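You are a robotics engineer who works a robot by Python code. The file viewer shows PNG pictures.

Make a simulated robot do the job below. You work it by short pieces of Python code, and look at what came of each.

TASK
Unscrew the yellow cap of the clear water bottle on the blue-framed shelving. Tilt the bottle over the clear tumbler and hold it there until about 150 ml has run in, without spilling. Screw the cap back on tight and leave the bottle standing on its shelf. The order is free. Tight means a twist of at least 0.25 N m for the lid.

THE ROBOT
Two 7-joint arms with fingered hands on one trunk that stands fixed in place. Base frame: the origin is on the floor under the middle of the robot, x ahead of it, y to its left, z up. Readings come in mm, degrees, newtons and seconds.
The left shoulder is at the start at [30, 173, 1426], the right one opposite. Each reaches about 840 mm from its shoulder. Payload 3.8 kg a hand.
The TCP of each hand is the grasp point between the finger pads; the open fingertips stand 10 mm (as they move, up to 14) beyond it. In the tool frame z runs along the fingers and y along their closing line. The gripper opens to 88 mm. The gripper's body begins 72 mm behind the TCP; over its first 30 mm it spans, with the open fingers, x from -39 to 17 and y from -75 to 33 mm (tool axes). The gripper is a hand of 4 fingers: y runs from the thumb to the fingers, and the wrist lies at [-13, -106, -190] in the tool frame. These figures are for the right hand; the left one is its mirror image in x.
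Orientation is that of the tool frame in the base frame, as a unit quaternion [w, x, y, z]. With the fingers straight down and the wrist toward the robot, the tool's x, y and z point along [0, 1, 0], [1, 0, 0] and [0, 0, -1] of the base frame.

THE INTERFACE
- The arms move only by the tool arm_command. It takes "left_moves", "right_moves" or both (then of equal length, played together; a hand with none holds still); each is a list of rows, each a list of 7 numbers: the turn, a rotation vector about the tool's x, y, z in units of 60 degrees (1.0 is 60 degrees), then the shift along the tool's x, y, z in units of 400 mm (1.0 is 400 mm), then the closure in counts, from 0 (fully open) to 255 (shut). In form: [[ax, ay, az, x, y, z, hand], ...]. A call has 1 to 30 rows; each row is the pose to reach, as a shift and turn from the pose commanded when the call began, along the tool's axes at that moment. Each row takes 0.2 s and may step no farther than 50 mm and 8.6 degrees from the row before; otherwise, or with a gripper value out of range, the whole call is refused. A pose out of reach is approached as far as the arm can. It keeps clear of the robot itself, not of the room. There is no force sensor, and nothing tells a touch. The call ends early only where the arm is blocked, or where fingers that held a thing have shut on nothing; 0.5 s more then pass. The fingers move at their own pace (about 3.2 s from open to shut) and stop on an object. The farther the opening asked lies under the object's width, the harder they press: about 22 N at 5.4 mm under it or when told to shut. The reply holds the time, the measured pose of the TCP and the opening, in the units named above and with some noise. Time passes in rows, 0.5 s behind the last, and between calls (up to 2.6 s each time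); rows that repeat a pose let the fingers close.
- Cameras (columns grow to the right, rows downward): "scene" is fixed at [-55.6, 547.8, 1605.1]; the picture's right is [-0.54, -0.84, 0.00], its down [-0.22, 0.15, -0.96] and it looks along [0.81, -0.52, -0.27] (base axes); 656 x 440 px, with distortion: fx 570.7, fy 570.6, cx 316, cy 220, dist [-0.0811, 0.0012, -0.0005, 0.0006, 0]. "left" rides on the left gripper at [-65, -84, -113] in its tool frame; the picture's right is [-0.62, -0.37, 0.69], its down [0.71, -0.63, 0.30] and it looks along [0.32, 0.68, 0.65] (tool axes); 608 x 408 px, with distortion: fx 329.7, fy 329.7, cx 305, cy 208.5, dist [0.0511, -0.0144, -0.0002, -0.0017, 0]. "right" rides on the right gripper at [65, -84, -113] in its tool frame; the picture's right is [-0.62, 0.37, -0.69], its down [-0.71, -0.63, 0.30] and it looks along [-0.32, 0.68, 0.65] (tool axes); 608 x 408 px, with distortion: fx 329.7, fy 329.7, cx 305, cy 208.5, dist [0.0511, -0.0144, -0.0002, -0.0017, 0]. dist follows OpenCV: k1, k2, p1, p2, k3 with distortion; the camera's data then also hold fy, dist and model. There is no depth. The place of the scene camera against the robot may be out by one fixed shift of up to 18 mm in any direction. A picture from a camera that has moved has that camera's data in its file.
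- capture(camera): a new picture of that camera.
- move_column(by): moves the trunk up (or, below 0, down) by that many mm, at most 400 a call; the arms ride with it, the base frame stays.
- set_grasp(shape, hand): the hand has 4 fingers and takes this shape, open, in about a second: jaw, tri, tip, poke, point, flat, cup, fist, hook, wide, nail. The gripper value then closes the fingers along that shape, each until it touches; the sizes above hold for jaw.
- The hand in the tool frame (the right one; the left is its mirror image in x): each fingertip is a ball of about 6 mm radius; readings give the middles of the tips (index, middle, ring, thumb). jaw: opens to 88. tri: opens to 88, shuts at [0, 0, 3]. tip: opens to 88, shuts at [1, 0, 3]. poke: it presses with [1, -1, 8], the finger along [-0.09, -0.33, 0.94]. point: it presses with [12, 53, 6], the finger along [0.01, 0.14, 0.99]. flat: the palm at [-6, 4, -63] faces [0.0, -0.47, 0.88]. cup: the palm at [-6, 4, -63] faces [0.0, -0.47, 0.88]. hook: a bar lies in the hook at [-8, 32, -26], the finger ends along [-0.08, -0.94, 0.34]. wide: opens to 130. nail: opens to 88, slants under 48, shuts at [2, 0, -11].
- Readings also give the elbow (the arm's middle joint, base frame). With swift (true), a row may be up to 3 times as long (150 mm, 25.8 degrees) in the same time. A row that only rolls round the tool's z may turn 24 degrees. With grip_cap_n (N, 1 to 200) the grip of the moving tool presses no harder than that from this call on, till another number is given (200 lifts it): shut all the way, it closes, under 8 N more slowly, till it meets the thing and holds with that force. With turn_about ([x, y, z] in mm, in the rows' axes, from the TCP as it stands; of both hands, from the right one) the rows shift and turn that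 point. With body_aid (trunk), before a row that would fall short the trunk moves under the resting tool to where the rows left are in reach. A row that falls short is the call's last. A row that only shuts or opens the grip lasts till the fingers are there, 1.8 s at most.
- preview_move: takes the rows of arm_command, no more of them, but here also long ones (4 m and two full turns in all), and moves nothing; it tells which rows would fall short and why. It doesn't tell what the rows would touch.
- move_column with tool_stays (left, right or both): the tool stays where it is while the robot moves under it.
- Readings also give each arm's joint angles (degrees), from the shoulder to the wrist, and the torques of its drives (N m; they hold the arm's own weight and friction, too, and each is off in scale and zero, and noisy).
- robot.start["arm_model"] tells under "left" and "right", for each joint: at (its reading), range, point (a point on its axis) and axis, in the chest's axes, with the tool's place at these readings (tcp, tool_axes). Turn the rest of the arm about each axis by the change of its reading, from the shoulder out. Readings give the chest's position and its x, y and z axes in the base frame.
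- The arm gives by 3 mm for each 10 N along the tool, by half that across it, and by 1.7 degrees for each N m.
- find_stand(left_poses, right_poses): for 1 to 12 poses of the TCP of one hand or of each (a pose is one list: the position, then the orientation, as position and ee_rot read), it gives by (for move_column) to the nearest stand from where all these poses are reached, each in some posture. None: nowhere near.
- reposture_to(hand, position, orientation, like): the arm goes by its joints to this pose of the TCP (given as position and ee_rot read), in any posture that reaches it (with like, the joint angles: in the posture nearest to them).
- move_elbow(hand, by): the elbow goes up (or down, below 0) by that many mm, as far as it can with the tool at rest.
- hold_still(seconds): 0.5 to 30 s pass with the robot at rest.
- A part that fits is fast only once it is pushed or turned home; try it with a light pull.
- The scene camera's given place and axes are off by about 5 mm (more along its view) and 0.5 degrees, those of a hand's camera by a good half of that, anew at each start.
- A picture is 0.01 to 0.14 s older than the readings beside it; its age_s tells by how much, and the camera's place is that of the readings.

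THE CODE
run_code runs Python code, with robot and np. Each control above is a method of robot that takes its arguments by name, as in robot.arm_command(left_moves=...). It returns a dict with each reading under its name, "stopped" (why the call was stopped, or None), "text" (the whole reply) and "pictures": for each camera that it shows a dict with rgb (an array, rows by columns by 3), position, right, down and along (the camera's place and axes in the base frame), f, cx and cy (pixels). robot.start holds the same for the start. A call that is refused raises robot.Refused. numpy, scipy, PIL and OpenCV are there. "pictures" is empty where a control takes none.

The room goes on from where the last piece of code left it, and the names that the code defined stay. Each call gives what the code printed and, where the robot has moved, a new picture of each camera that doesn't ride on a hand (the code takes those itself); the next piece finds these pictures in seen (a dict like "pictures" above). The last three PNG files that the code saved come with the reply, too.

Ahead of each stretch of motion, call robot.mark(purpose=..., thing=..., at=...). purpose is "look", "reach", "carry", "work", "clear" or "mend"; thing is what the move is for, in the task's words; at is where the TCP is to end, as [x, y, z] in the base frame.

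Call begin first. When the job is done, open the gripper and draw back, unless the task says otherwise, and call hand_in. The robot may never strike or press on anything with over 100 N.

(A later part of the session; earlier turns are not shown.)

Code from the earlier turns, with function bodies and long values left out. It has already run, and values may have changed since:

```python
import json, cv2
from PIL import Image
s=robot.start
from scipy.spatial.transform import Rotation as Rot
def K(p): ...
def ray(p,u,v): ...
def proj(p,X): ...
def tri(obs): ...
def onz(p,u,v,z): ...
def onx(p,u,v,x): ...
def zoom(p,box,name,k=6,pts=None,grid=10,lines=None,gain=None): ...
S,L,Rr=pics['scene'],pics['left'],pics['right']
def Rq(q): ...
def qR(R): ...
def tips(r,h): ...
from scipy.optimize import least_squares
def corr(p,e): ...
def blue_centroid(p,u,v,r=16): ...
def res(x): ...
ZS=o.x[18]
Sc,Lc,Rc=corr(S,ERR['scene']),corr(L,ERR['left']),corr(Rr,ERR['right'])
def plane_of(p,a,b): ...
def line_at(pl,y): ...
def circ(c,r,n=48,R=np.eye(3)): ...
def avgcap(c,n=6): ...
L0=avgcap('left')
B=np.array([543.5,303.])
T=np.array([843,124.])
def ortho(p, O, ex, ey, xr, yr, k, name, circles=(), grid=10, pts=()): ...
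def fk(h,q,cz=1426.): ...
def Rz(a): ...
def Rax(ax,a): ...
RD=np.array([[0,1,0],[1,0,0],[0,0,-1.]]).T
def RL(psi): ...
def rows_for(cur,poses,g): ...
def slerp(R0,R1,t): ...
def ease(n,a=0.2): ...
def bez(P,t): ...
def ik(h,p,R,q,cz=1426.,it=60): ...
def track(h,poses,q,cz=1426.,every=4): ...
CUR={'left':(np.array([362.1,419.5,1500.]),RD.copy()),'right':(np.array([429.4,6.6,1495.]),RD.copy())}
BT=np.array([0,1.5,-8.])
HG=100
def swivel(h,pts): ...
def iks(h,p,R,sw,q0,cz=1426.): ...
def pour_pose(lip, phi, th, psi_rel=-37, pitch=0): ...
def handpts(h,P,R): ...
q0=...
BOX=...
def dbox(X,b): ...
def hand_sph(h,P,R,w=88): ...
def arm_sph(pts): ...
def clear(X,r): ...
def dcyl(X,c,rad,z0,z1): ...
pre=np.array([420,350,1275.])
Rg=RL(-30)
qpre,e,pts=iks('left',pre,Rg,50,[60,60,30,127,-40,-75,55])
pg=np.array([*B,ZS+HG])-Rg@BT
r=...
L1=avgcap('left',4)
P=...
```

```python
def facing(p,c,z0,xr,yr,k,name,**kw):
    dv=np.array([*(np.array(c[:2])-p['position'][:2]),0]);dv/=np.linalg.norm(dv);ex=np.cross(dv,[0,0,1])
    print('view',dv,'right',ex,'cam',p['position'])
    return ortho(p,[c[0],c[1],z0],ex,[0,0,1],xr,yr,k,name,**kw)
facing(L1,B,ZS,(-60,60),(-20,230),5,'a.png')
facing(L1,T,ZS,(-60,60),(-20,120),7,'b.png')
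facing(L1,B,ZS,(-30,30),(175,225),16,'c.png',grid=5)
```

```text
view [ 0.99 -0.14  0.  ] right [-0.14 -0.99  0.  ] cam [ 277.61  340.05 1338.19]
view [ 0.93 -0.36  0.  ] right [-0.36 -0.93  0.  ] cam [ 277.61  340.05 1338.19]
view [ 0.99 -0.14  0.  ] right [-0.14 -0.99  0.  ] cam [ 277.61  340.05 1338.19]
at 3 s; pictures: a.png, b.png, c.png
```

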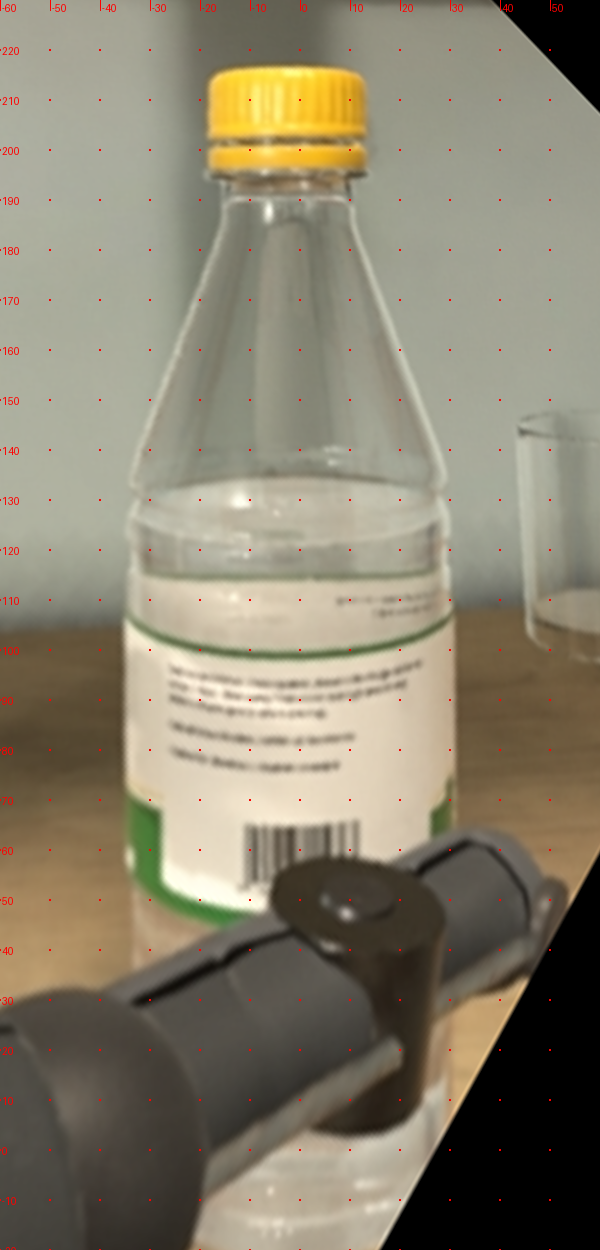

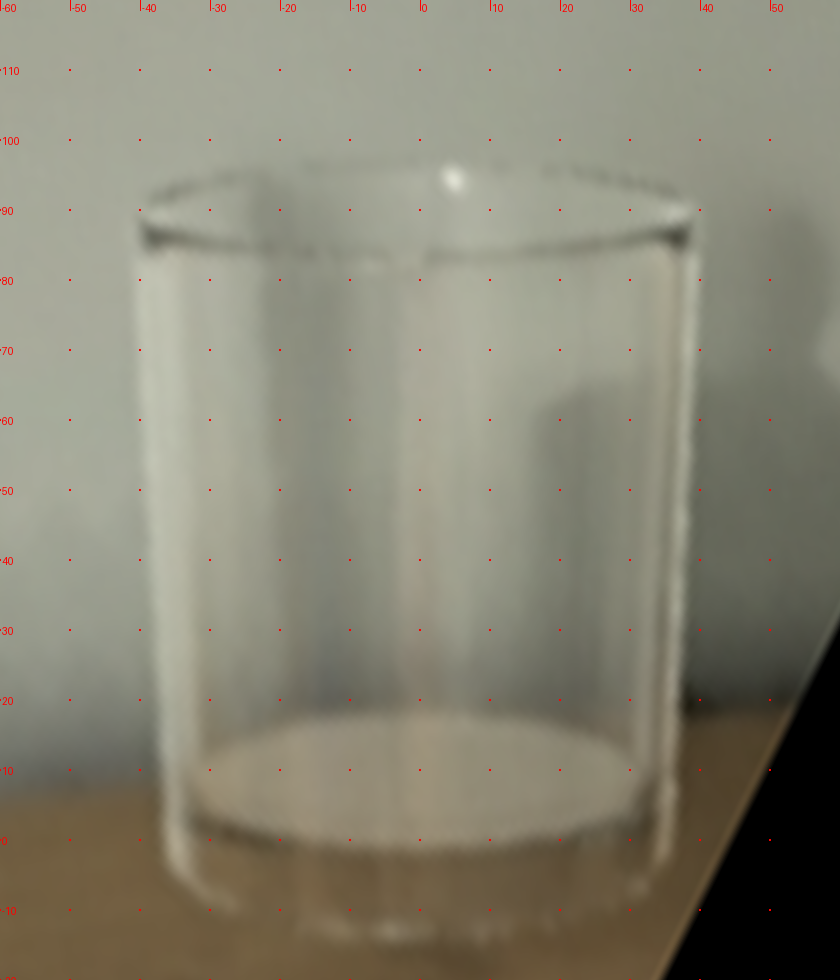

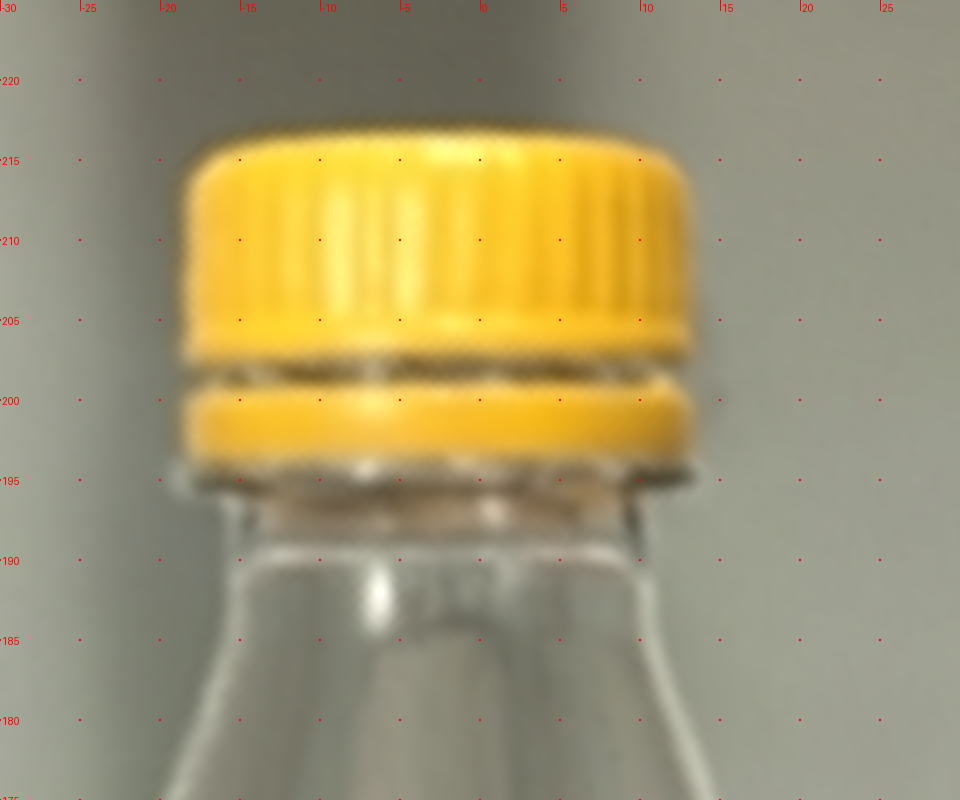

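```python
B=np.array([543.3,305.])
def cam_in_tool(p,r,h):
    P=np.array(r[h+'_position']);R=Rq(r[h+'_ee_rot']);q=dict(p);q['position']=R.T@(p['position']-P)
    for k in('right','down','along'):q[k]=R.T@p[k]
    return q
LT=cam_in_tool(L1,r,'left');print(LT['position'],cam_in_tool(L0,s,'left')['position'],LT['along'],cam_in_tool(L0,s,'left')['along'])
RT=cam_in_tool(Rc,s,'right')
for hg in (100,105,110,115):
    uv=proj(LT,circ([-(215.5-hg),0,-8],16,R=Rax([0,1,0],90)));print(hg,uv.min(0),uv.max(0))
# liquid model
def rin(h): return np.interp(h,[1,8,132,186,214],[24,31,31,12,11])
hh=np.arange(1.25,214,.5)
def seg(rad,d):
    t=np.clip(d/rad,-1,1);return rad**2*(np.arccos(-t)+t*np.sqrt(1-t*t))
def vol_left(th,head=0):
    th=np.radians(th);d=-11+((214-hh)*np.cos(th)+head)/np.sin(th);return (seg(rin(hh),d)*.5).sum()/1000
print('V0',(np.pi*rin(hh)**2*.5*(hh<129)).sum()/1000,[(t,round(vol_left(t))) for t in range(60,92,2)])
```

```text
[ -63.46  -79.24 -118.61] [ -63.78  -80.85 -115.74] [0.32 0.69 0.65] [0.32 0.68 0.65]
100 [508.21   9.54] [598.63  78.29]
105 [496.06  24.62] [582.99  91.02]
110 [484.3   39.04] [567.87 103.45]
115 [472.88  52.95] [553.47 115.49]
V0 382.0276805031021 [(60, 477), (62, 475), (64, 472), (66, 467), (68, 461), (70, 453), (72, 442), (74, 428), (76, 409), (78, 384), (80, 349), (82, 307), (84, 262), (86, 216), (88, 170), (90, 126)]
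at 3 s; pictures: none, as the robot has not moved
```

```python
for p_,r_ in ((L1['raw'],r),(L0['raw'],s)):
    q=cam_in_tool(p_,r_,'left');print(p_['position'],q['position'],q['right'].round(4)*100,q['along']*100)
q=cam_in_tool(Rr,s,'right');print(q['position'],q['right']*100,q['along']*100)
for i in range(3):
    c=robot.capture(camera='left');print(c.keys(),c['pictures']['left']['position'],robot.capture(camera='right')['pictures']['right']['position'])
print(fk('left',r['left_joint angles'],r['chest position'][2])[0])
```

```text
[ 277.3  333.9 1339.7] [ -64.95  -84.72 -115.8 ] [-62.09 -36.81  69.21] [32.45 68.3  65.44]
[ 275.7  354.1 1612.6] [ -65.26  -86.34 -112.93] [-61.83 -36.98  69.36] [32.61 68.21 65.45]
[  63.8  -84.5 -113.6] [-62.06  36.72 -69.28] [-32.43  68.43  65.32]
dict_keys(['stopped', 'text', 'taken', 'pictures']) [ 277.3  333.9 1339.7] [ 345.    70.8 1608.1]
dict_keys(['stopped', 'text', 'taken', 'pictures']) [ 277.3  333.9 1339.7] [ 345.    70.8 1608.1]
dict_keys(['stopped', 'text', 'taken', 'pictures']) [ 277.3  333.9 1339.7] [ 345.    70.8 1608.1]
[ 420.75  350.23 1275.44]
at 3 s; pictures: none, as the robot has not moved
```

```python
LT=cam_in_tool(L0,s,'left');MOUNT={'left':LT,'right':RT}
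B=np.array([543.5,303.5]);HG=103
LAST=r;GR={'left':0,'right':0};LOG=[]
def pose(h,r=None):
    r=r or LAST;return np.array(r[h+'_position']),Rq(r[h+'_ee_rot'])
def shot(c,n=3):
    p=avgcap(c,n)
    if c!='scene':
        P,R=pose(c);m=MOUNT[c];p['position']=P+R@m['position']
        for k in('right','down','along'):p[k]=R@m[k]
        p['tcp']=(P,R)
    p['r']=LAST
    return p
def show(r,hs=('left','right')):
    print('t',r['clock'],'stopped',r['stopped'],'chest',r['chest position'])
    for h in hs:
        P,R=pose(h,r);print(h,P,'err',(P-CUR[h][0]).round(1),np.degrees(Rot.from_matrix(R@CUR[h][1].T).as_rotvec()).round(2),'w',r[h+'_width'],'elb',r[h+'_elbow'])
        print('  q',r[h+'_joint angles'],'tau',r[h+'_joint torques']);print('  tips',r[h+'_fingertips'])
def go(left=None,right=None,gl=None,gr=None,quiet=False,**kw):
    global LAST
    a={}
    for h,ps,g in (('left',left,gl),('right',right,gr)):
        if ps is not None: a[h+'_moves']=rows_for(CUR[h],ps,GR[h] if g is None else g)
    r=robot.arm_command(**a,**kw);LAST=r;LOG.append(r)
    for h,ps in (('left',left),('right',right)):
        if ps is not None: CUR[h]=(np.array(ps[-1][0],float),ps[-1][1].copy());GR[h]=a[h+'_moves'][-1][6]
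    if r['stopped']: print(r['text'])
    if not quiet: show(r)
    return r
pg=np.array([*B,ZS+HG])-Rg@BT
path=[(bez([CUR['left'][0],pg-100*Rg[:,2],pg-60*Rg[:,2],pg],t),Rg) for t in ease(10,.35)]
r=go(left=path);print(r['text'][:200],r['pictures'].keys())
L2=shot('left')
P=np.vstack([circ([*B,1363],15),circ([*B,1344],16),circ([*B,1277],31.5),circ([*B,ZS+107],32.7),circ([*T,ZS],37),circ([*T,ZS+92],39)])
zoom(L2,(0,0,608,408),'a.png',k=2,pts=proj(L2,P),grid=50)
print(cam_in_tool(L2['raw'],r,'left')['position'])
```

```text
t 5.5 stopped None chest [0.0, 0.2, 1424.8]
left [ 549.6  299.1 1250.3] err [-0.1  0.9 -0.4] [-0.06  0.1  -0.1 ] w 87.7 elb [160.2, 468.6, 1417.1]
  q [69.8, 68.6, 44.4, 118.6, -37.3, -65.2, 38.9] tau [-2.92, -12.49, 5.22, 0.53, -0.53, -0.62, 0.0]
  tips [[-5.5, 48.3, 1.8], [8.7, 50.6, 3.0], [22.7, 49.9, 0.4], [-0.1, -50.3, 1.0]]
right [ 429.5    6.9 1494.4] err [ 0.1  0.3 -0.6] [0. 0. 0.] w 87.8 elb [103.9, -198.4, 1738.6]
  q [-52.7, 13.5, -14.8, 107.3, -45.9, 48.9, 60.0] tau [-2.1, -5.38, 1.32, -4.15, -0.41, -0.19, -0.06]
  tips [[4.5, 48.7, 2.1], [-8.9, 49.1, 3.0], [-23.2, 50.4, -0.3], [-0.3, -50.4, 0.6]]
clock: 5.5
left_position: [549.6, 299.1, 1250.3]
left_ee_rot: [0.682, 0.183, 0.683, -0.184]
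left_width: 87.7
left_shape: jaw
left_fingertips: [[-5.5, 48.3, 1.8], [8.7, 50.6, 3.0], [22.7, 49.9, 0.4], [ dict_keys([])
[ -64.54  -85.27 -115.07]
at 6 s; pictures: scene, a.png
```

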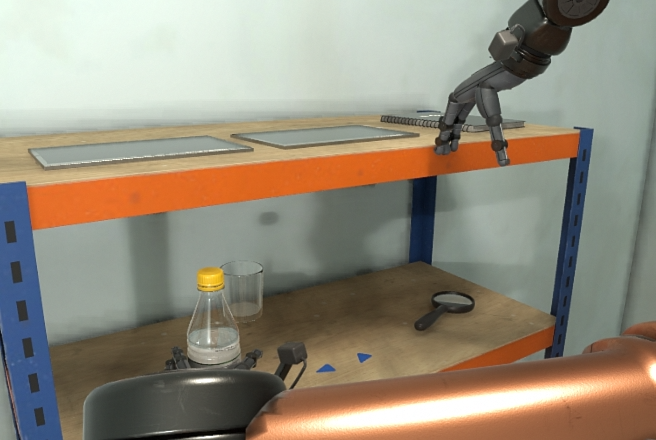

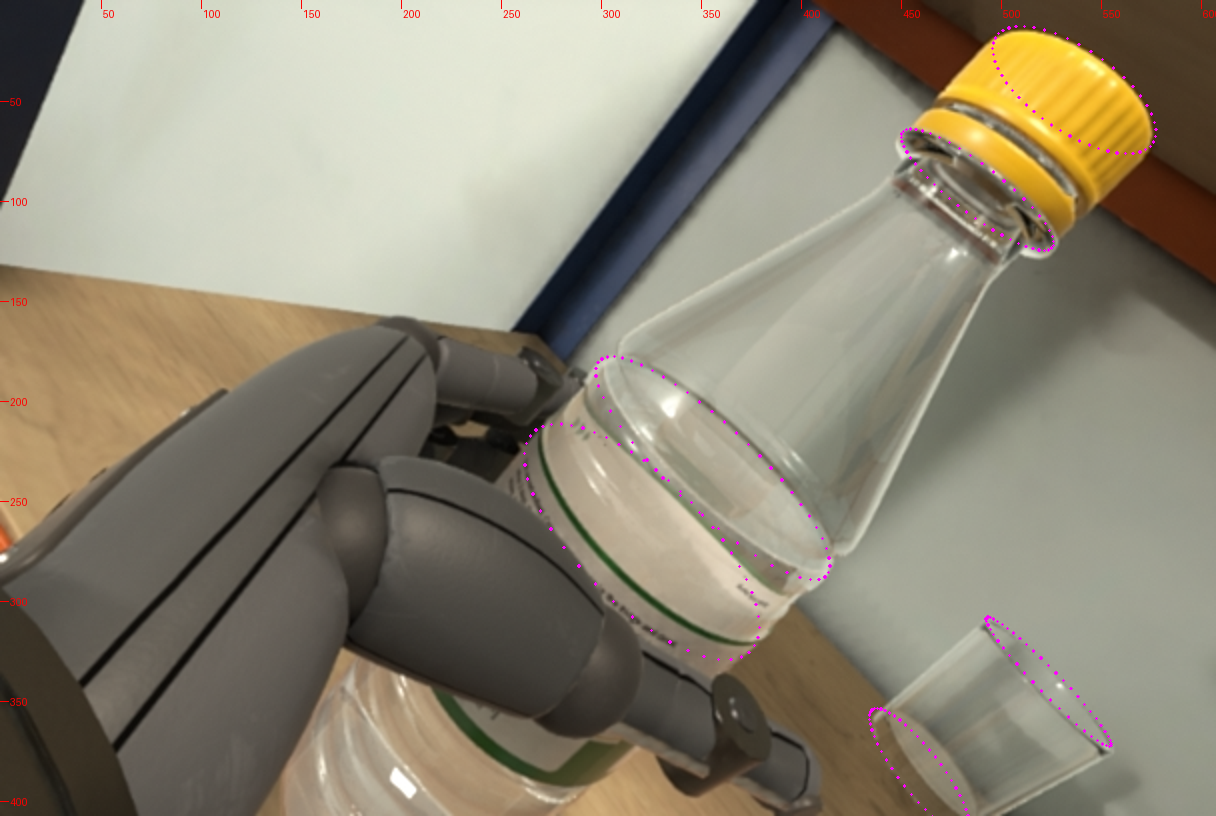

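```python
r=go(left=[CUR['left']],gl=255)
L3=shot('left')
zoom(L3,(0,0,608,408),'a.png',k=2,pts=proj(L3,P),grid=50)
facing(L2,T,ZS,(-60,60),(-20,120),7,'b.png')
```

```text
t 7.5 stopped None chest [0.1, 0.2, 1424.8]
left [ 549.6  299.2 1250.4] err [-0.1  1.  -0.3] [ 0.08 -0.02 -0.08] w 48.6 elb [160.2, 468.6, 1417.1]
  q [69.8, 68.6, 44.4, 118.6, -37.4, -65.2, 38.9] tau [-3.07, -12.18, 4.9, 0.12, -0.53, -0.5, 0.08]
  tips [[-4.6, 32.2, 2.3], [8.8, 33.6, 2.6], [23.2, 34.8, -0.2], [0.0, -31.2, 3.3]]
right [ 429.6    6.9 1494.4] err [ 0.2  0.3 -0.6] [0. 0. 0.] w 87.8 elb [103.9, -198.4, 1738.6]
  q [-52.7, 13.5, -14.8, 107.3, -45.9, 48.9, 60.0] tau [-2.01, -5.32, 1.27, -4.16, -0.44, -0.2, -0.05]
  tips [[4.5, 48.7, 2.1], [-8.9, 49.1, 3.0], [-23.2, 50.4, -0.3], [-0.3, -50.4, 0.6]]
view [ 0.94 -0.35  0.  ] right [-0.35 -0.94  0.  ] cam [ 409.03  287.26 1314.33]
at 7 s; pictures: scene, a.png, b.png
```

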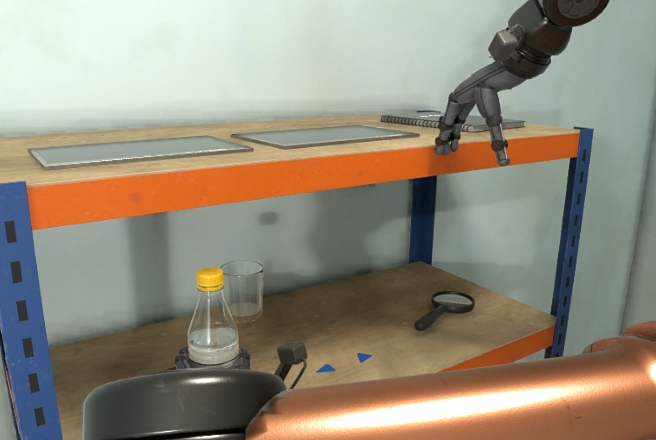

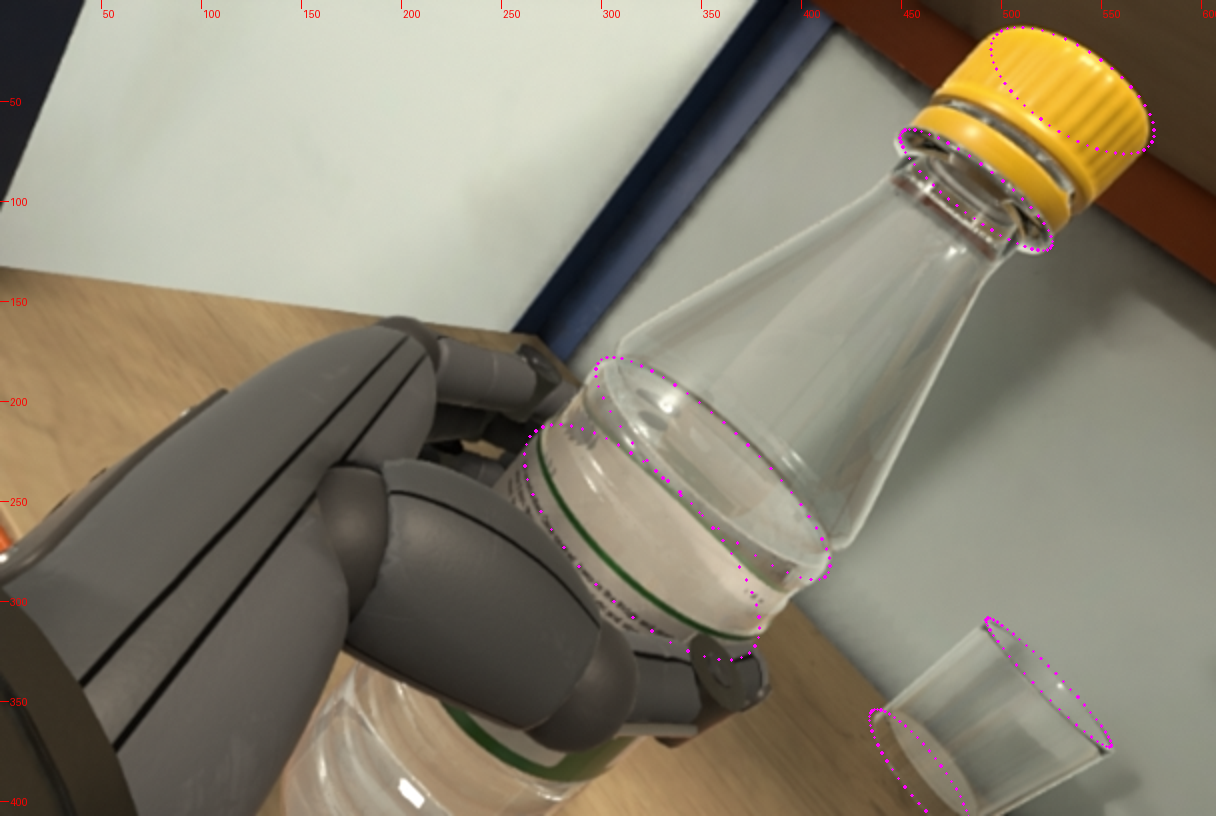

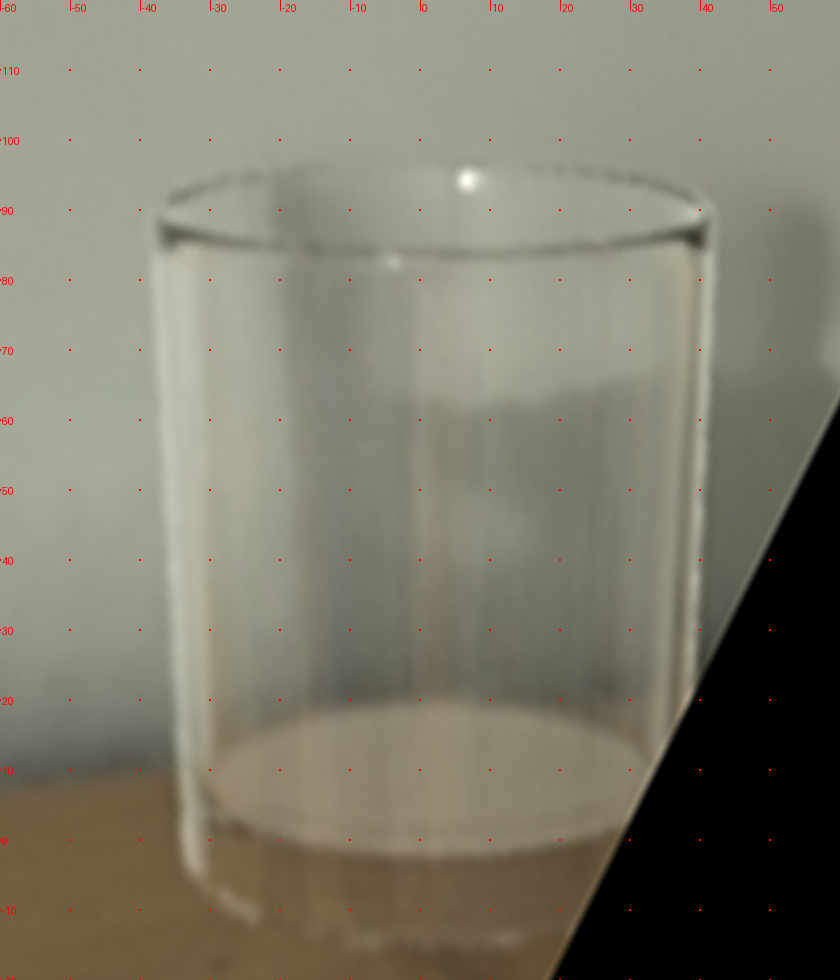

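```python
S3=shot('scene')
tl3=tips(LAST,'left')
zoom(S3,(160,310,280,385),'a.png',k=9,pts=np.vstack([proj(S3,tl3),proj(S3,circ([*B,ZS+107],32.7))]))
zoom(L3,(200,160,430,408),'b.png',k=4,pts=proj(L3,tl3))
```

```text
at 7 s; pictures: a.png, b.png
```

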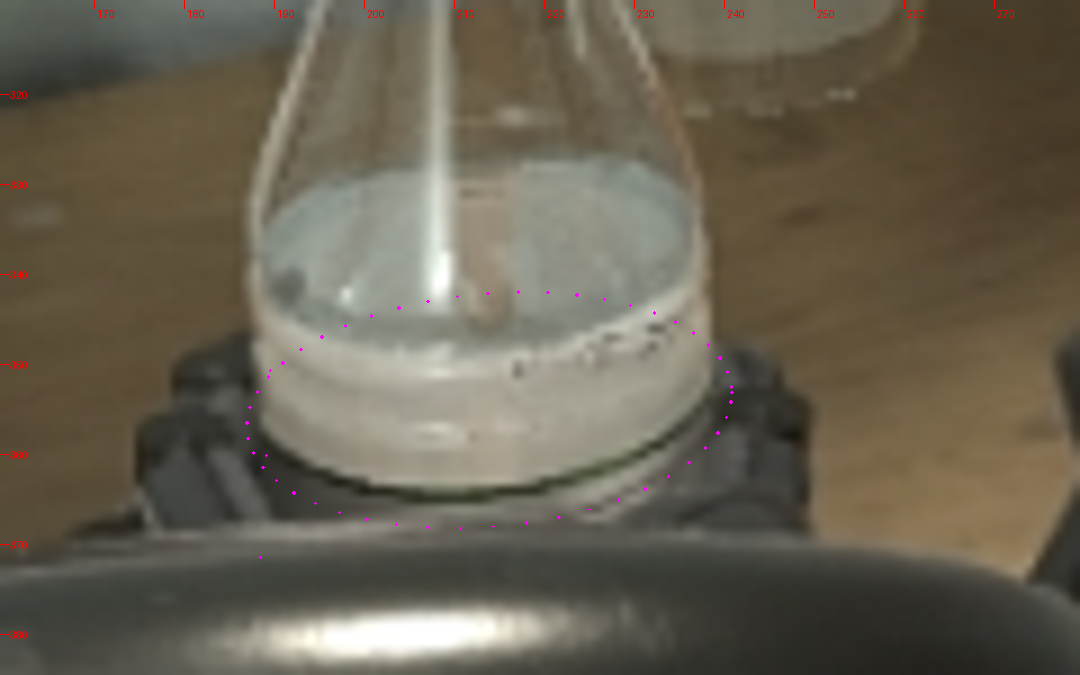

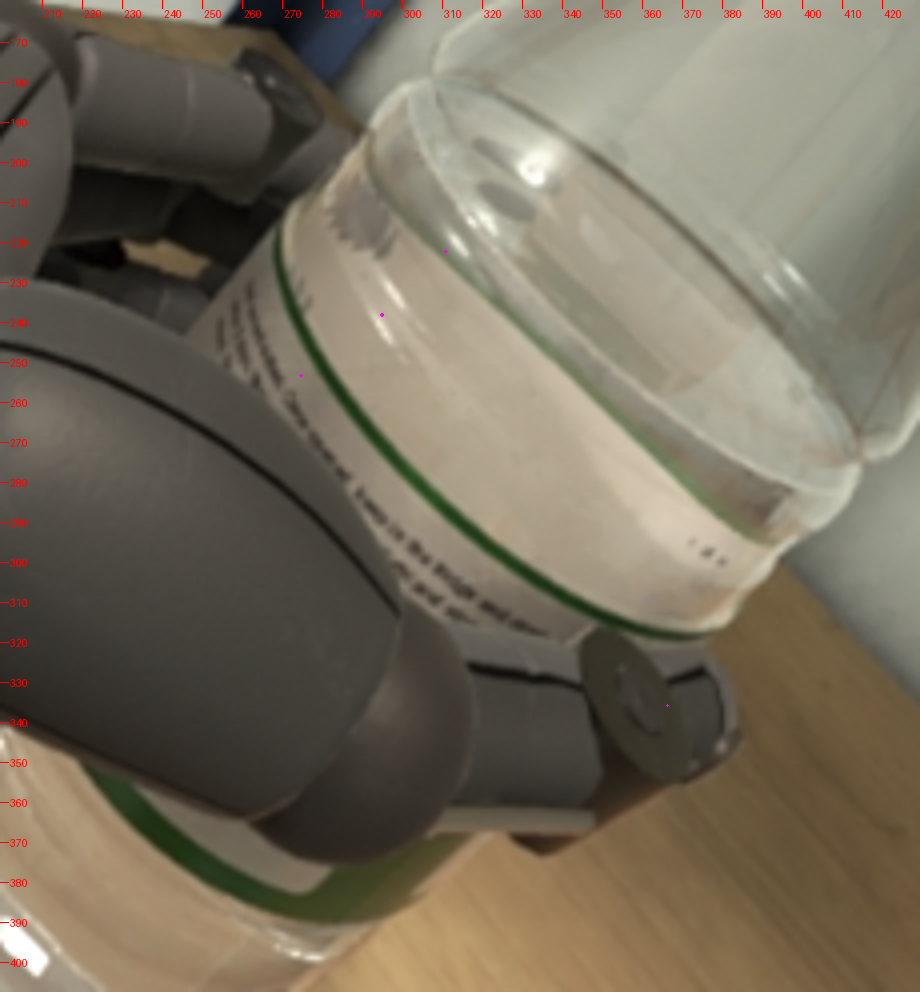

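```python
PG=(CUR['left'][0].copy(),CUR['left'][1].copy())
CAPL=np.array([-112.3,2.5,-9.])   # cap top centre in left tool frame
HOLD=np.array([330,100,1345.]);Rh=RL(-85);ph=HOLD-Rh@CAPL
n=18
p0=CUR['left'][0]
pl=[(bez([p0,p0+[0,0,45],[430,330,1290],[350,220,1250],ph],t),slerp(Rg,Rh,t)) for t in ease(n,.3)]
Y0=-80
pr_=[(bez([CUR['right'][0],[340,50,1480],HOLD+[0,0,40]],t),Rz(Y0*t)@RD) for t in ease(n,.3)]
track('left',pl,LAST['left_joint angles'],1425);track('right',pr_,LAST['right_joint angles'],1425)
for (p,R),(p2,R2) in zip(pl,pr_):
    bt=np.array([p+R@[x,2.5,-9] for x in (HG,50,0,-50,-112)]);X=np.vstack([circ(b,33 if i<3 else 20,12) for i,b in enumerate(bt)])
    Xr,rr=hand_sph('right',p2,R2)
    print(p.round(0),clear(X,0),clear(Xr,rr)['upper'],(np.linalg.norm(Xr-bt[-1],axis=1)-rr).min().round(0))
print(robot.preview_move(left_moves=rows_for(CUR['left'],pl,255),right_moves=rows_for(CUR['right'],pr_,100))['text'])
```

```text
0 [ 70.  68.  44. 119. -37. -65.  39.] 0.000 elb [ 161.  471. 1418.] wr [ 332.  303. 1239.]
4 [ 75.  62.  46. 121. -48. -54.  49.] 0.000 elb [ 130.  482. 1451.] wr [ 316.  342. 1261.]
8 [ 88.  57.  45. 127. -80. -46.  69.] 0.000 elb [  67.  493. 1473.] wr [ 250.  381. 1263.]
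12 [ 87.  61.  37. 135. -98. -45.  69.] 0.000 elb [  67.  496. 1449.] wr [ 204.  335. 1236.]
16 [ 81.  70.  34. 138. -96. -39.  58.] 0.000 elb [ 102.  490. 1400.] wr [ 206.  274. 1221.]
17 [ 80.  70.  34. 139. -96. -38.  58.] 0.000 elb [ 104.  489. 1398.] wr [ 206.  271. 1220.]
0 [-53.  13. -15. 107. -46.  49.  61.] 0.000 elb [ 103. -201. 1740.] wr [ 322.   -4. 1685.]
4 [-60.  16. -15. 109. -50.  59.  81.] 0.000 elb [  99. -181. 1742.] wr [ 294.   37. 1677.]
8 [-68.  26. -16. 105. -44.  74. 109.] 0.000 elb [ 104. -124. 1737.] wr [ 271.  110. 1650.]
12 [-70.  38. -18.  97. -32.  84. 130.] 0.000 elb [ 119.  -55. 1714.] wr [ 281.  173. 1607.]
16 [-69.  46. -19.  91. -24.  87. 140.] 0.000 elb [ 132.  -20. 1693.] wr [ 298.  201. 1576.]
17 [-69.  47. -19.  91. -24.  88. 140.] 0.000 elb [ 133.  -18. 1691.] wr [ 299.  202. 1575.]
[ 550.  298. 1252.] {'shelf': 1, 'upper': 89, 'postL': 150, 'wall': 319} 13 319.0
[ 549.  298. 1256.] {'shelf': 5, 'upper': 85, 'postL': 150, 'wall': 319} 17 318.0
[ 547.  299. 1261.] {'shelf': 11, 'upper': 80, 'postL': 149, 'wall': 321} 23 317.0
[ 541.  300. 1268.] {'shelf': 17, 'upper': 73, 'postL': 148, 'wall': 327} 31 315.0
[ 529.  301. 1274.] {'shelf': 23, 'upper': 67, 'postL': 147, 'wall': 338} 42 311.0
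[ 511.  300. 1278.] {'shelf': 28, 'upper': 63, 'postL': 147, 'wall': 356} 55 306.0
[ 489.  297. 1280.] {'shelf': 29, 'upper': 61, 'postL': 150, 'wall': 377} 67 284.0
[ 466.  290. 1279.] {'shelf': 28, 'upper': 64, 'postL': 160, 'wall': 400} 78 257.0
[ 441.  278. 1275.] {'shelf': 36, 'upper': 77, 'postL': 177, 'wall': 424} 88 230.0
[ 417.  261. 1270.] {'shelf': 53, 'upper': 95, 'postL': 200, 'wall': 447} 98 202.0
[ 394.  238. 1264.] {'shelf': 73, 'upper': 115, 'postL': 229, 'wall': 469} 108 165.0
[ 373.  211. 1256.] {'shelf': 92, 'upper': 135, 'postL': 261, 'wall': 489} 117 124.0
[ 355.  179. 1249.] {'shelf': 109, 'upper': 154, 'postL': 298, 'wall': 507} 121 83.0
[ 343.  149. 1242.] {'shelf': 120, 'upper': 167, 'postL': 330, 'wall': 518} 111 53.0
[ 336.  124. 1238.] {'shelf': 127, 'upper': 175, 'postL': 355, 'wall': 525} 103 42.0
[ 331.  106. 1235.] {'shelf': 131, 'upper': 180, 'postL': 374, 'wall': 529} 98 45.0
[ 329.   95. 1233.] {'shelf': 133, 'upper': 183, 'postL': 385, 'wall': 531} 95 52.0
[ 328.   91. 1233.] {'shelf': 134, 'upper': 183, 'postL': 389, 'wall': 532} 94 55.0
every row is in reach
left fingertips at the last pose, as now bent (base frame): [[361.0, 91.0, 1238.0], [361.0, 91.0, 1224.0], [362.0, 94.0, 1210.0], [298.0, 85.0, 1233.0]]
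right fingertips at the last pose, as now bent (base frame): [[343.0, 52.0, 1383.0], [329.0, 48.0, 1382.0], [315.0, 46.0, 1385.0], [321.0, 148.0, 1384.0]]
at 7 s; pictures: scene
```

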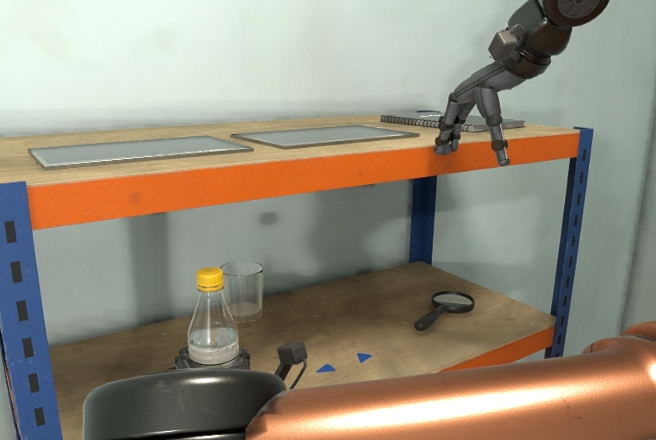

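```python
def ymask(p):
    a=p['rgb'].astype(float);hsv=cv2.cvtColor(p['rgb'],cv2.COLOR_RGB2HSV)
    return (hsv[...,0]>=17)&(hsv[...,0]<=32)&(hsv[...,1]>135)&(hsv[...,2]>90)
def ycent(p,box=(430,0,608,150)):
    m=ymask(p)[box[1]:box[3],box[0]:box[2]];yy,xx=np.nonzero(m);return round(xx.mean()+box[0],1),round(yy.mean()+box[1],1),len(xx)
robot.mark(purpose='reach',thing='yellow cap',at=[330,100,1345])
r=robot.set_grasp(shape='tri',hand='right');LAST=r;show(r)
robot.mark(purpose='carry',thing='clear water bottle',at=[float(v) for v in ph])
r=go(left=[(p0+np.array([-3*t,0,18])*t,Rg) for t in ease(4,.4)])
L4=shot('left');print(ycent(L2),ycent(L3),ycent(L4))
zoom(L4,(0,0,608,408),'a.png',k=2,grid=50)
```

```text
t 8.3 stopped None chest [0.1, 0.1, 1424.8]
left [ 549.6  299.3 1250.4] err [-0.1  1.1 -0.3] [ 0.08 -0.02 -0.08] w 48.2 elb [160.2, 468.6, 1417.1]
  q [69.8, 68.6, 44.3, 118.6, -37.4, -65.2, 38.9] tau [-3.08, -11.64, 4.85, 0.29, -0.41, -0.53, 0.08]
  tips [[-4.6, 32.2, 2.3], [8.8, 33.6, 2.6], [23.2, 34.8, -0.2], [-1.5, -30.7, 3.4]]
right [ 429.6    6.9 1494.4] err [ 0.2  0.3 -0.6] [0. 0. 0.] w 86.4 elb [103.9, -198.4, 1738.6]
  q [-52.7, 13.5, -14.8, 107.3, -45.9, 48.9, 60.0] tau [-2.05, -5.43, 1.28, -4.13, -0.42, -0.21, -0.04]
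  tips [[7.5, 48.2, 2.3], [-7.4, 49.6, 2.8], [-21.4, -3.6, -43.0], [-0.3, -50.4, 0.6]]
t 10.1 stopped None chest [0.4, 0.4, 1424.8]
left [ 547.8  297.8 1268.2] err [ 1.1 -0.4 -0.5] [-0.08  0.02 -0.08] w 46.8 elb [157.4, 472.1, 1435.6]
  q [70.2, 65.7, 46.0, 121.3, -34.8, -65.4, 38.4] tau [-4.32, -13.47, 7.02, 0.29, -1.01, -1.16, 0.05]
  tips [[-4.2, 32.3, 3.1], [9.4, 31.4, 3.1], [23.3, 32.7, -0.4], [-0.7, -29.4, 1.5]]
right [ 430.1    5.7 1493.9] err [ 0.7 -0.9 -1.1] [0.   0.16 0.  ] w 86.4 elb [103.9, -198.4, 1738.6]
  q [-52.7, 13.5, -14.8, 107.2, -45.9, 48.9, 60.0] tau [-1.94, -5.39, 1.32, -4.16, -0.44, -0.2, -0.02]
  tips [[7.5, 48.2, 2.3], [-7.4, 49.6, 2.8], [-20.5, -6.0, -46.2], [-0.3, -50.4, 0.6]]
(np.float64(523.8), np.float64(59.0), 6372) (np.float64(522.2), np.float64(56.9), 6387) (np.float64(500.5), np.float64(45.7), 6970)
at 10 s; pictures: scene, a.png
```

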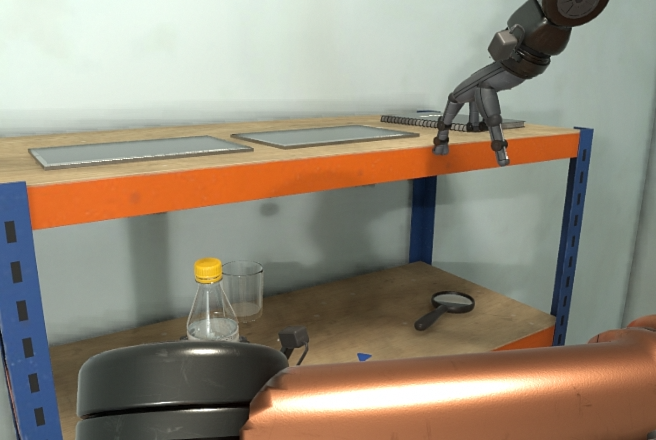

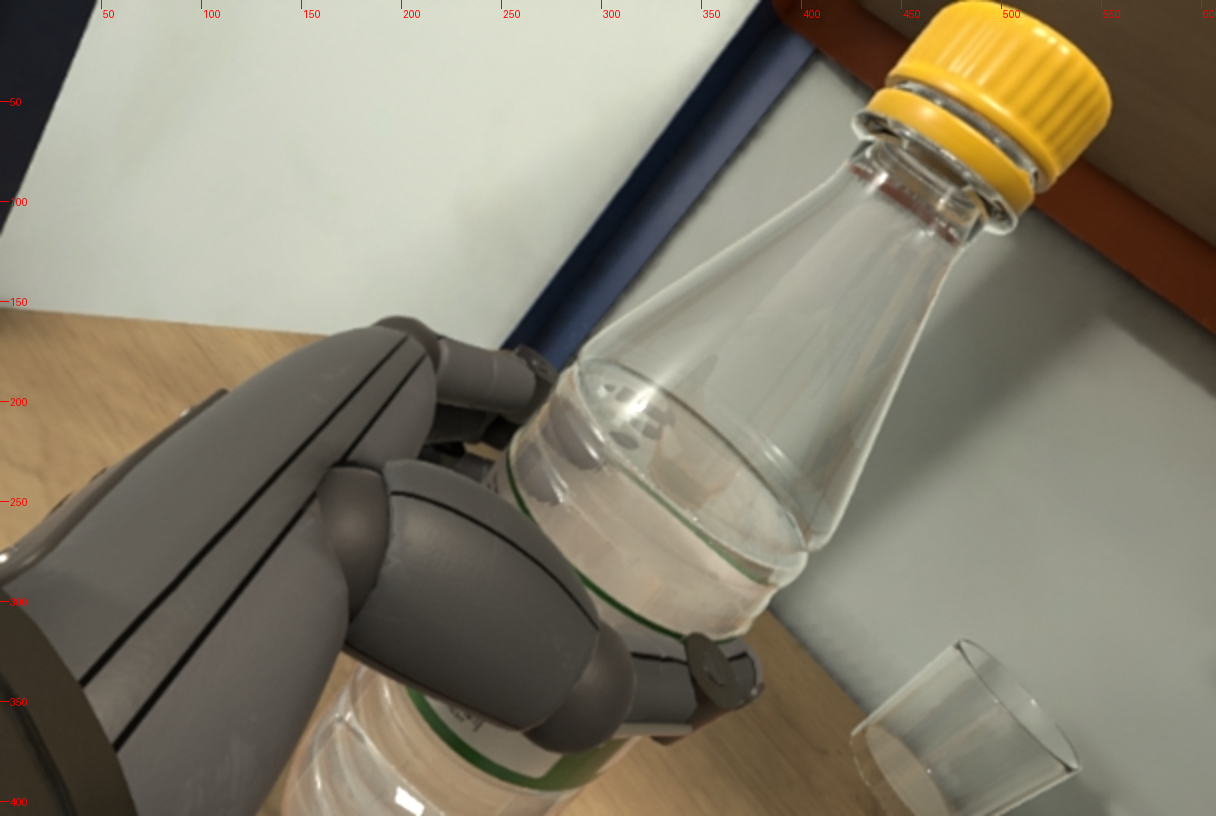

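```python
def green_pts(p):
    a=p['rgb'].astype(float);g=(a[...,1]-np.maximum(a[...,0],a[...,2]))/(a.sum(-1)+30)
    return g>0.03
def vis(ps,name):
    out=[]
    for p in ps:
        a=p['rgb'].copy();a[green_pts(p)]=(0,255,255);a[ymask(p)]=(255,0,255);out.append(a)
    Image.fromarray(np.vstack(out)).save(name)
vis([L2,L3,L4],'a.png')
zoom(L2,(130,160,450,408),'b.png',k=4,grid=20)
zoom(L4,(130,160,450,408),'c.png',k=4,grid=20)
```

```text
at 10 s; pictures: a.png, b.png, c.png
```

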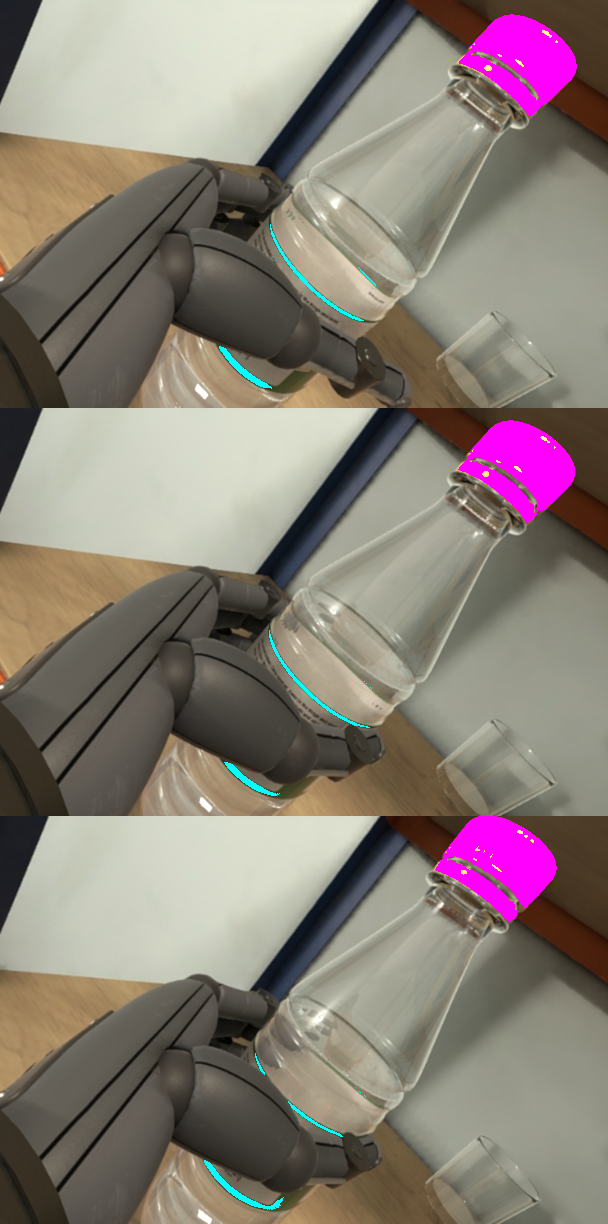

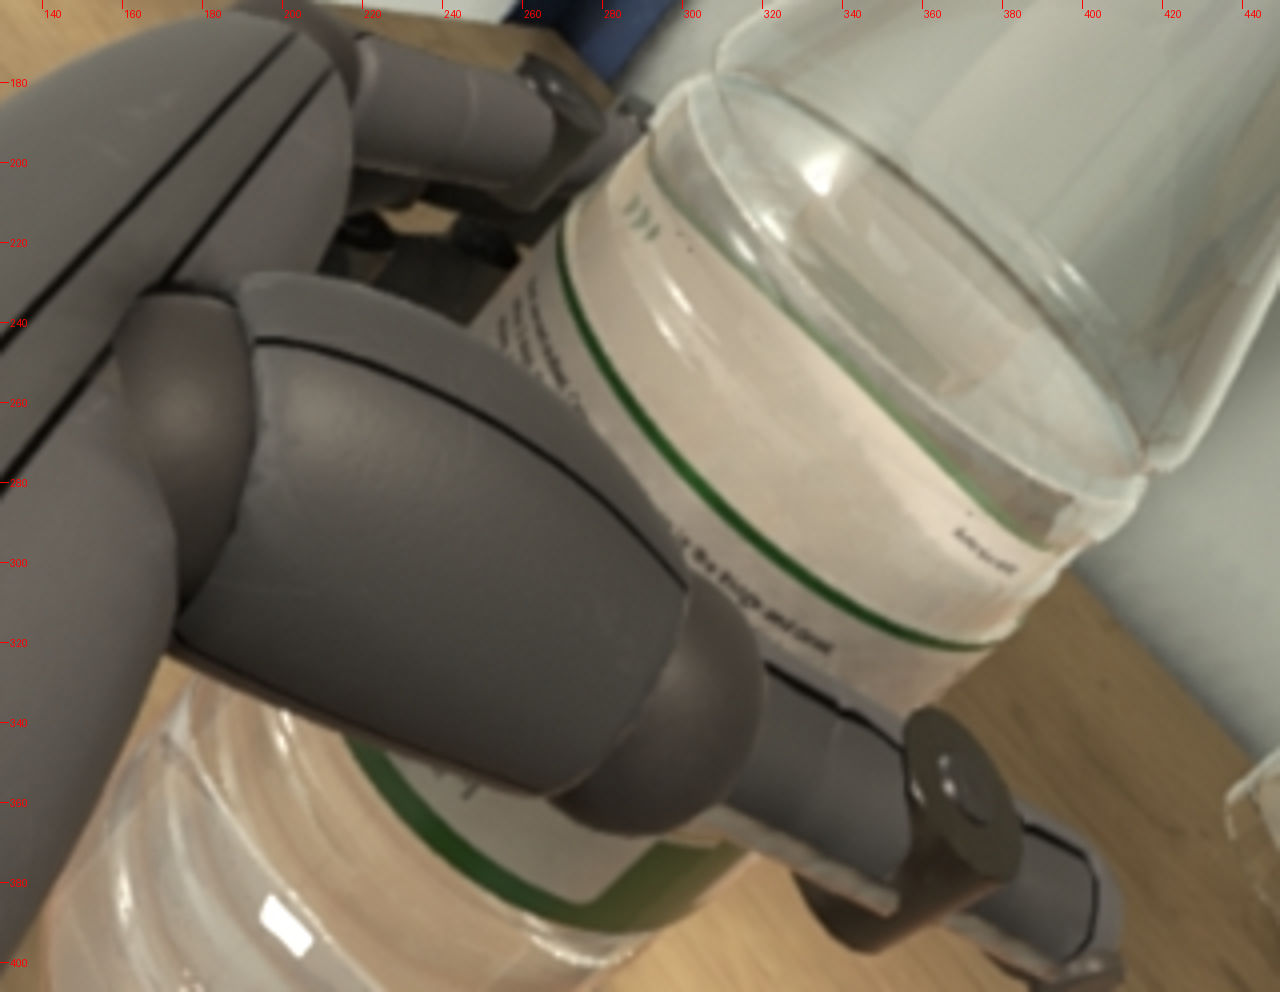

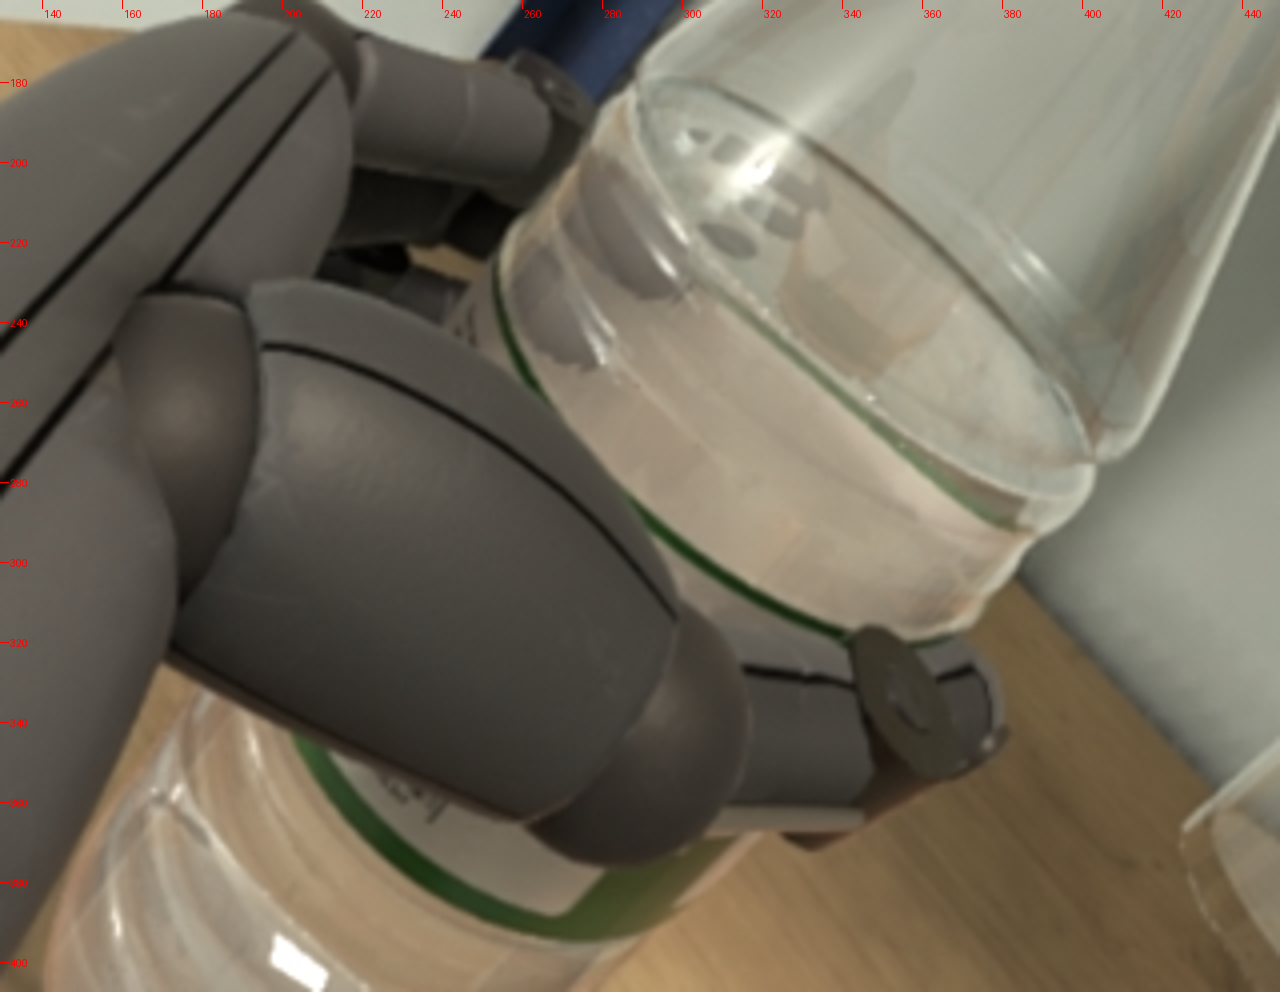

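```python
from scipy.spatial import cKDTree
DIRS=np.stack([np.cos(np.linspace(0,2*np.pi,36,endpoint=False)),np.sin(np.linspace(0,2*np.pi,36,endpoint=False))],1)
def frame(a):
    a=np.array(a,float);a/=np.linalg.norm(a);u=np.cross(a,[0.3,0.9,0.1]);u/=np.linalg.norm(u);return np.stack([u,np.cross(a,u),a],1)
def comps(m,mn=40):
    n,lab,st,ce=cv2.connectedComponentsWithStats(m.astype(np.uint8));return [np.stack(np.nonzero(lab==i)[::-1],1).astype(float) for i in range(1,n) if st[i,4]>mn]
def feats(p):
    m=ymask(p).copy();m[150:]=0;m[:,:400]=0
    Y=np.vstack(comps(m,300));G=np.vstack(comps(green_pts(p),30))
    k=G[:,1]-G[:,0];up=G[(k>-60)&(k<30)&(G[:,1]<335)&(G[:,0]<385)&(G[:,1]>200)];lo=G[(k>100)&(G[:,0]<258)&(G[:,1]>345)]
    return Y,up[::4],lo[::6]
MD=dict(rc=15.6,rl=32.4,hu=107.,hl=59.)
def capmodel(rc): return [(rc,196.2),(rc,200),(rc,203),(rc-.2,213),(rc-1,214.5),(rc-2.5,215.3)]
def curve_res(cam,C,pts):
    uv=proj(cam,C);d,i=cKDTree(uv).query(pts);t=np.roll(uv,-1,0)[i]-np.roll(uv,1,0)[i];t/=np.linalg.norm(t,axis=1)[:,None]
    e=pts-uv[i];return e[:,0]*t[:,1]-e[:,1]*t[:,0]
def bres(top,a,F,md,cam):
    Y,up,lo=F;Rb=frame(a);a=Rb[:,2]
    at=lambda h:top+(h-215.3)*a
    uv=proj(cam,np.vstack([circ(at(h),r_,72,Rb) for r_,h in capmodel(md['rc'])]))
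    sup=(Y@DIRS.T);ok=Y[sup.argmax(0),1]>0.5
    r1=((uv@DIRS.T).max(0)-sup.max(0)-.2)*ok
    return np.concatenate([r1,curve_res(cam,circ(at(md['hu']),md['rl'],360,Rb),up)*.5,curve_res(cam,circ(at(md['hl']),md['rl'],360,Rb),lo)*.3])
F2=feats(L2);ax2=pose('left',L2['r'])[1].T@[0,0,1.]
o=least_squares(lambda x:bres(x[:3],ax2,F2,dict(rc=15.6,rl=x[3],hu=x[4],hl=x[5]),LT),[-112.3,1.5,-8,32.4,107,59],loss='soft_l1')
print(o.x,np.abs(o.fun[:36]).max());MD=dict(rc=15.6,rl=o.x[3],hu=o.x[4],hl=o.x[5])
def fitbottle(p,x0=[-112,2,-10,0,0]):
    F=feats(p);o=least_squares(lambda x:bres(x[:3],[-1,x[3]/57.3,x[4]/57.3],F,MD,LT),x0,loss='soft_l1')
    a=np.array([-1,o.x[3]/57.3,o.x[4]/57.3]);a/=np.linalg.norm(a)
    print('top',o.x[:3],'tilt y,z',o.x[3:],'at grip',o.x[:3]-a*o.x[0]/a[0],'res',np.abs(o.fun[:36]).max());return o.x[:3],a
for p in (L2,L3,L4): top,axb=fitbottle(p)
S4=shot('scene');Pl,Rl=pose('left')
def capc(top,a): return np.vstack([circ(top+(h-215.3)*a,r_,36,frame(a)) for r_,h in [(15.6,196.2),(15,214.5)]])
zoom(S4,(180,245,240,300),'a.png',k=12,pts=proj(S4,capc(Pl+Rl@top,Rl@axb)))
```

```text
[-117.45    5.71   -0.54   34.16  103.11   53.69] 8.790470388736697
top [-117.41    5.55   -0.74] tilt y,z [-0.28 -0.24] at grip [ 0.    6.12 -0.25] res 8.610208994782699
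top [-117.63    6.12   -1.22] tilt y,z [-0.5  -0.16] at grip [ 0.    7.15 -0.88] res 8.847428538229384
top [-114.21    7.47  -12.84] tilt y,z [ 0.18 -3.84] at grip [ 0.    7.11 -5.18] res 4.235437811279712
at 10 s; pictures: a.png
```

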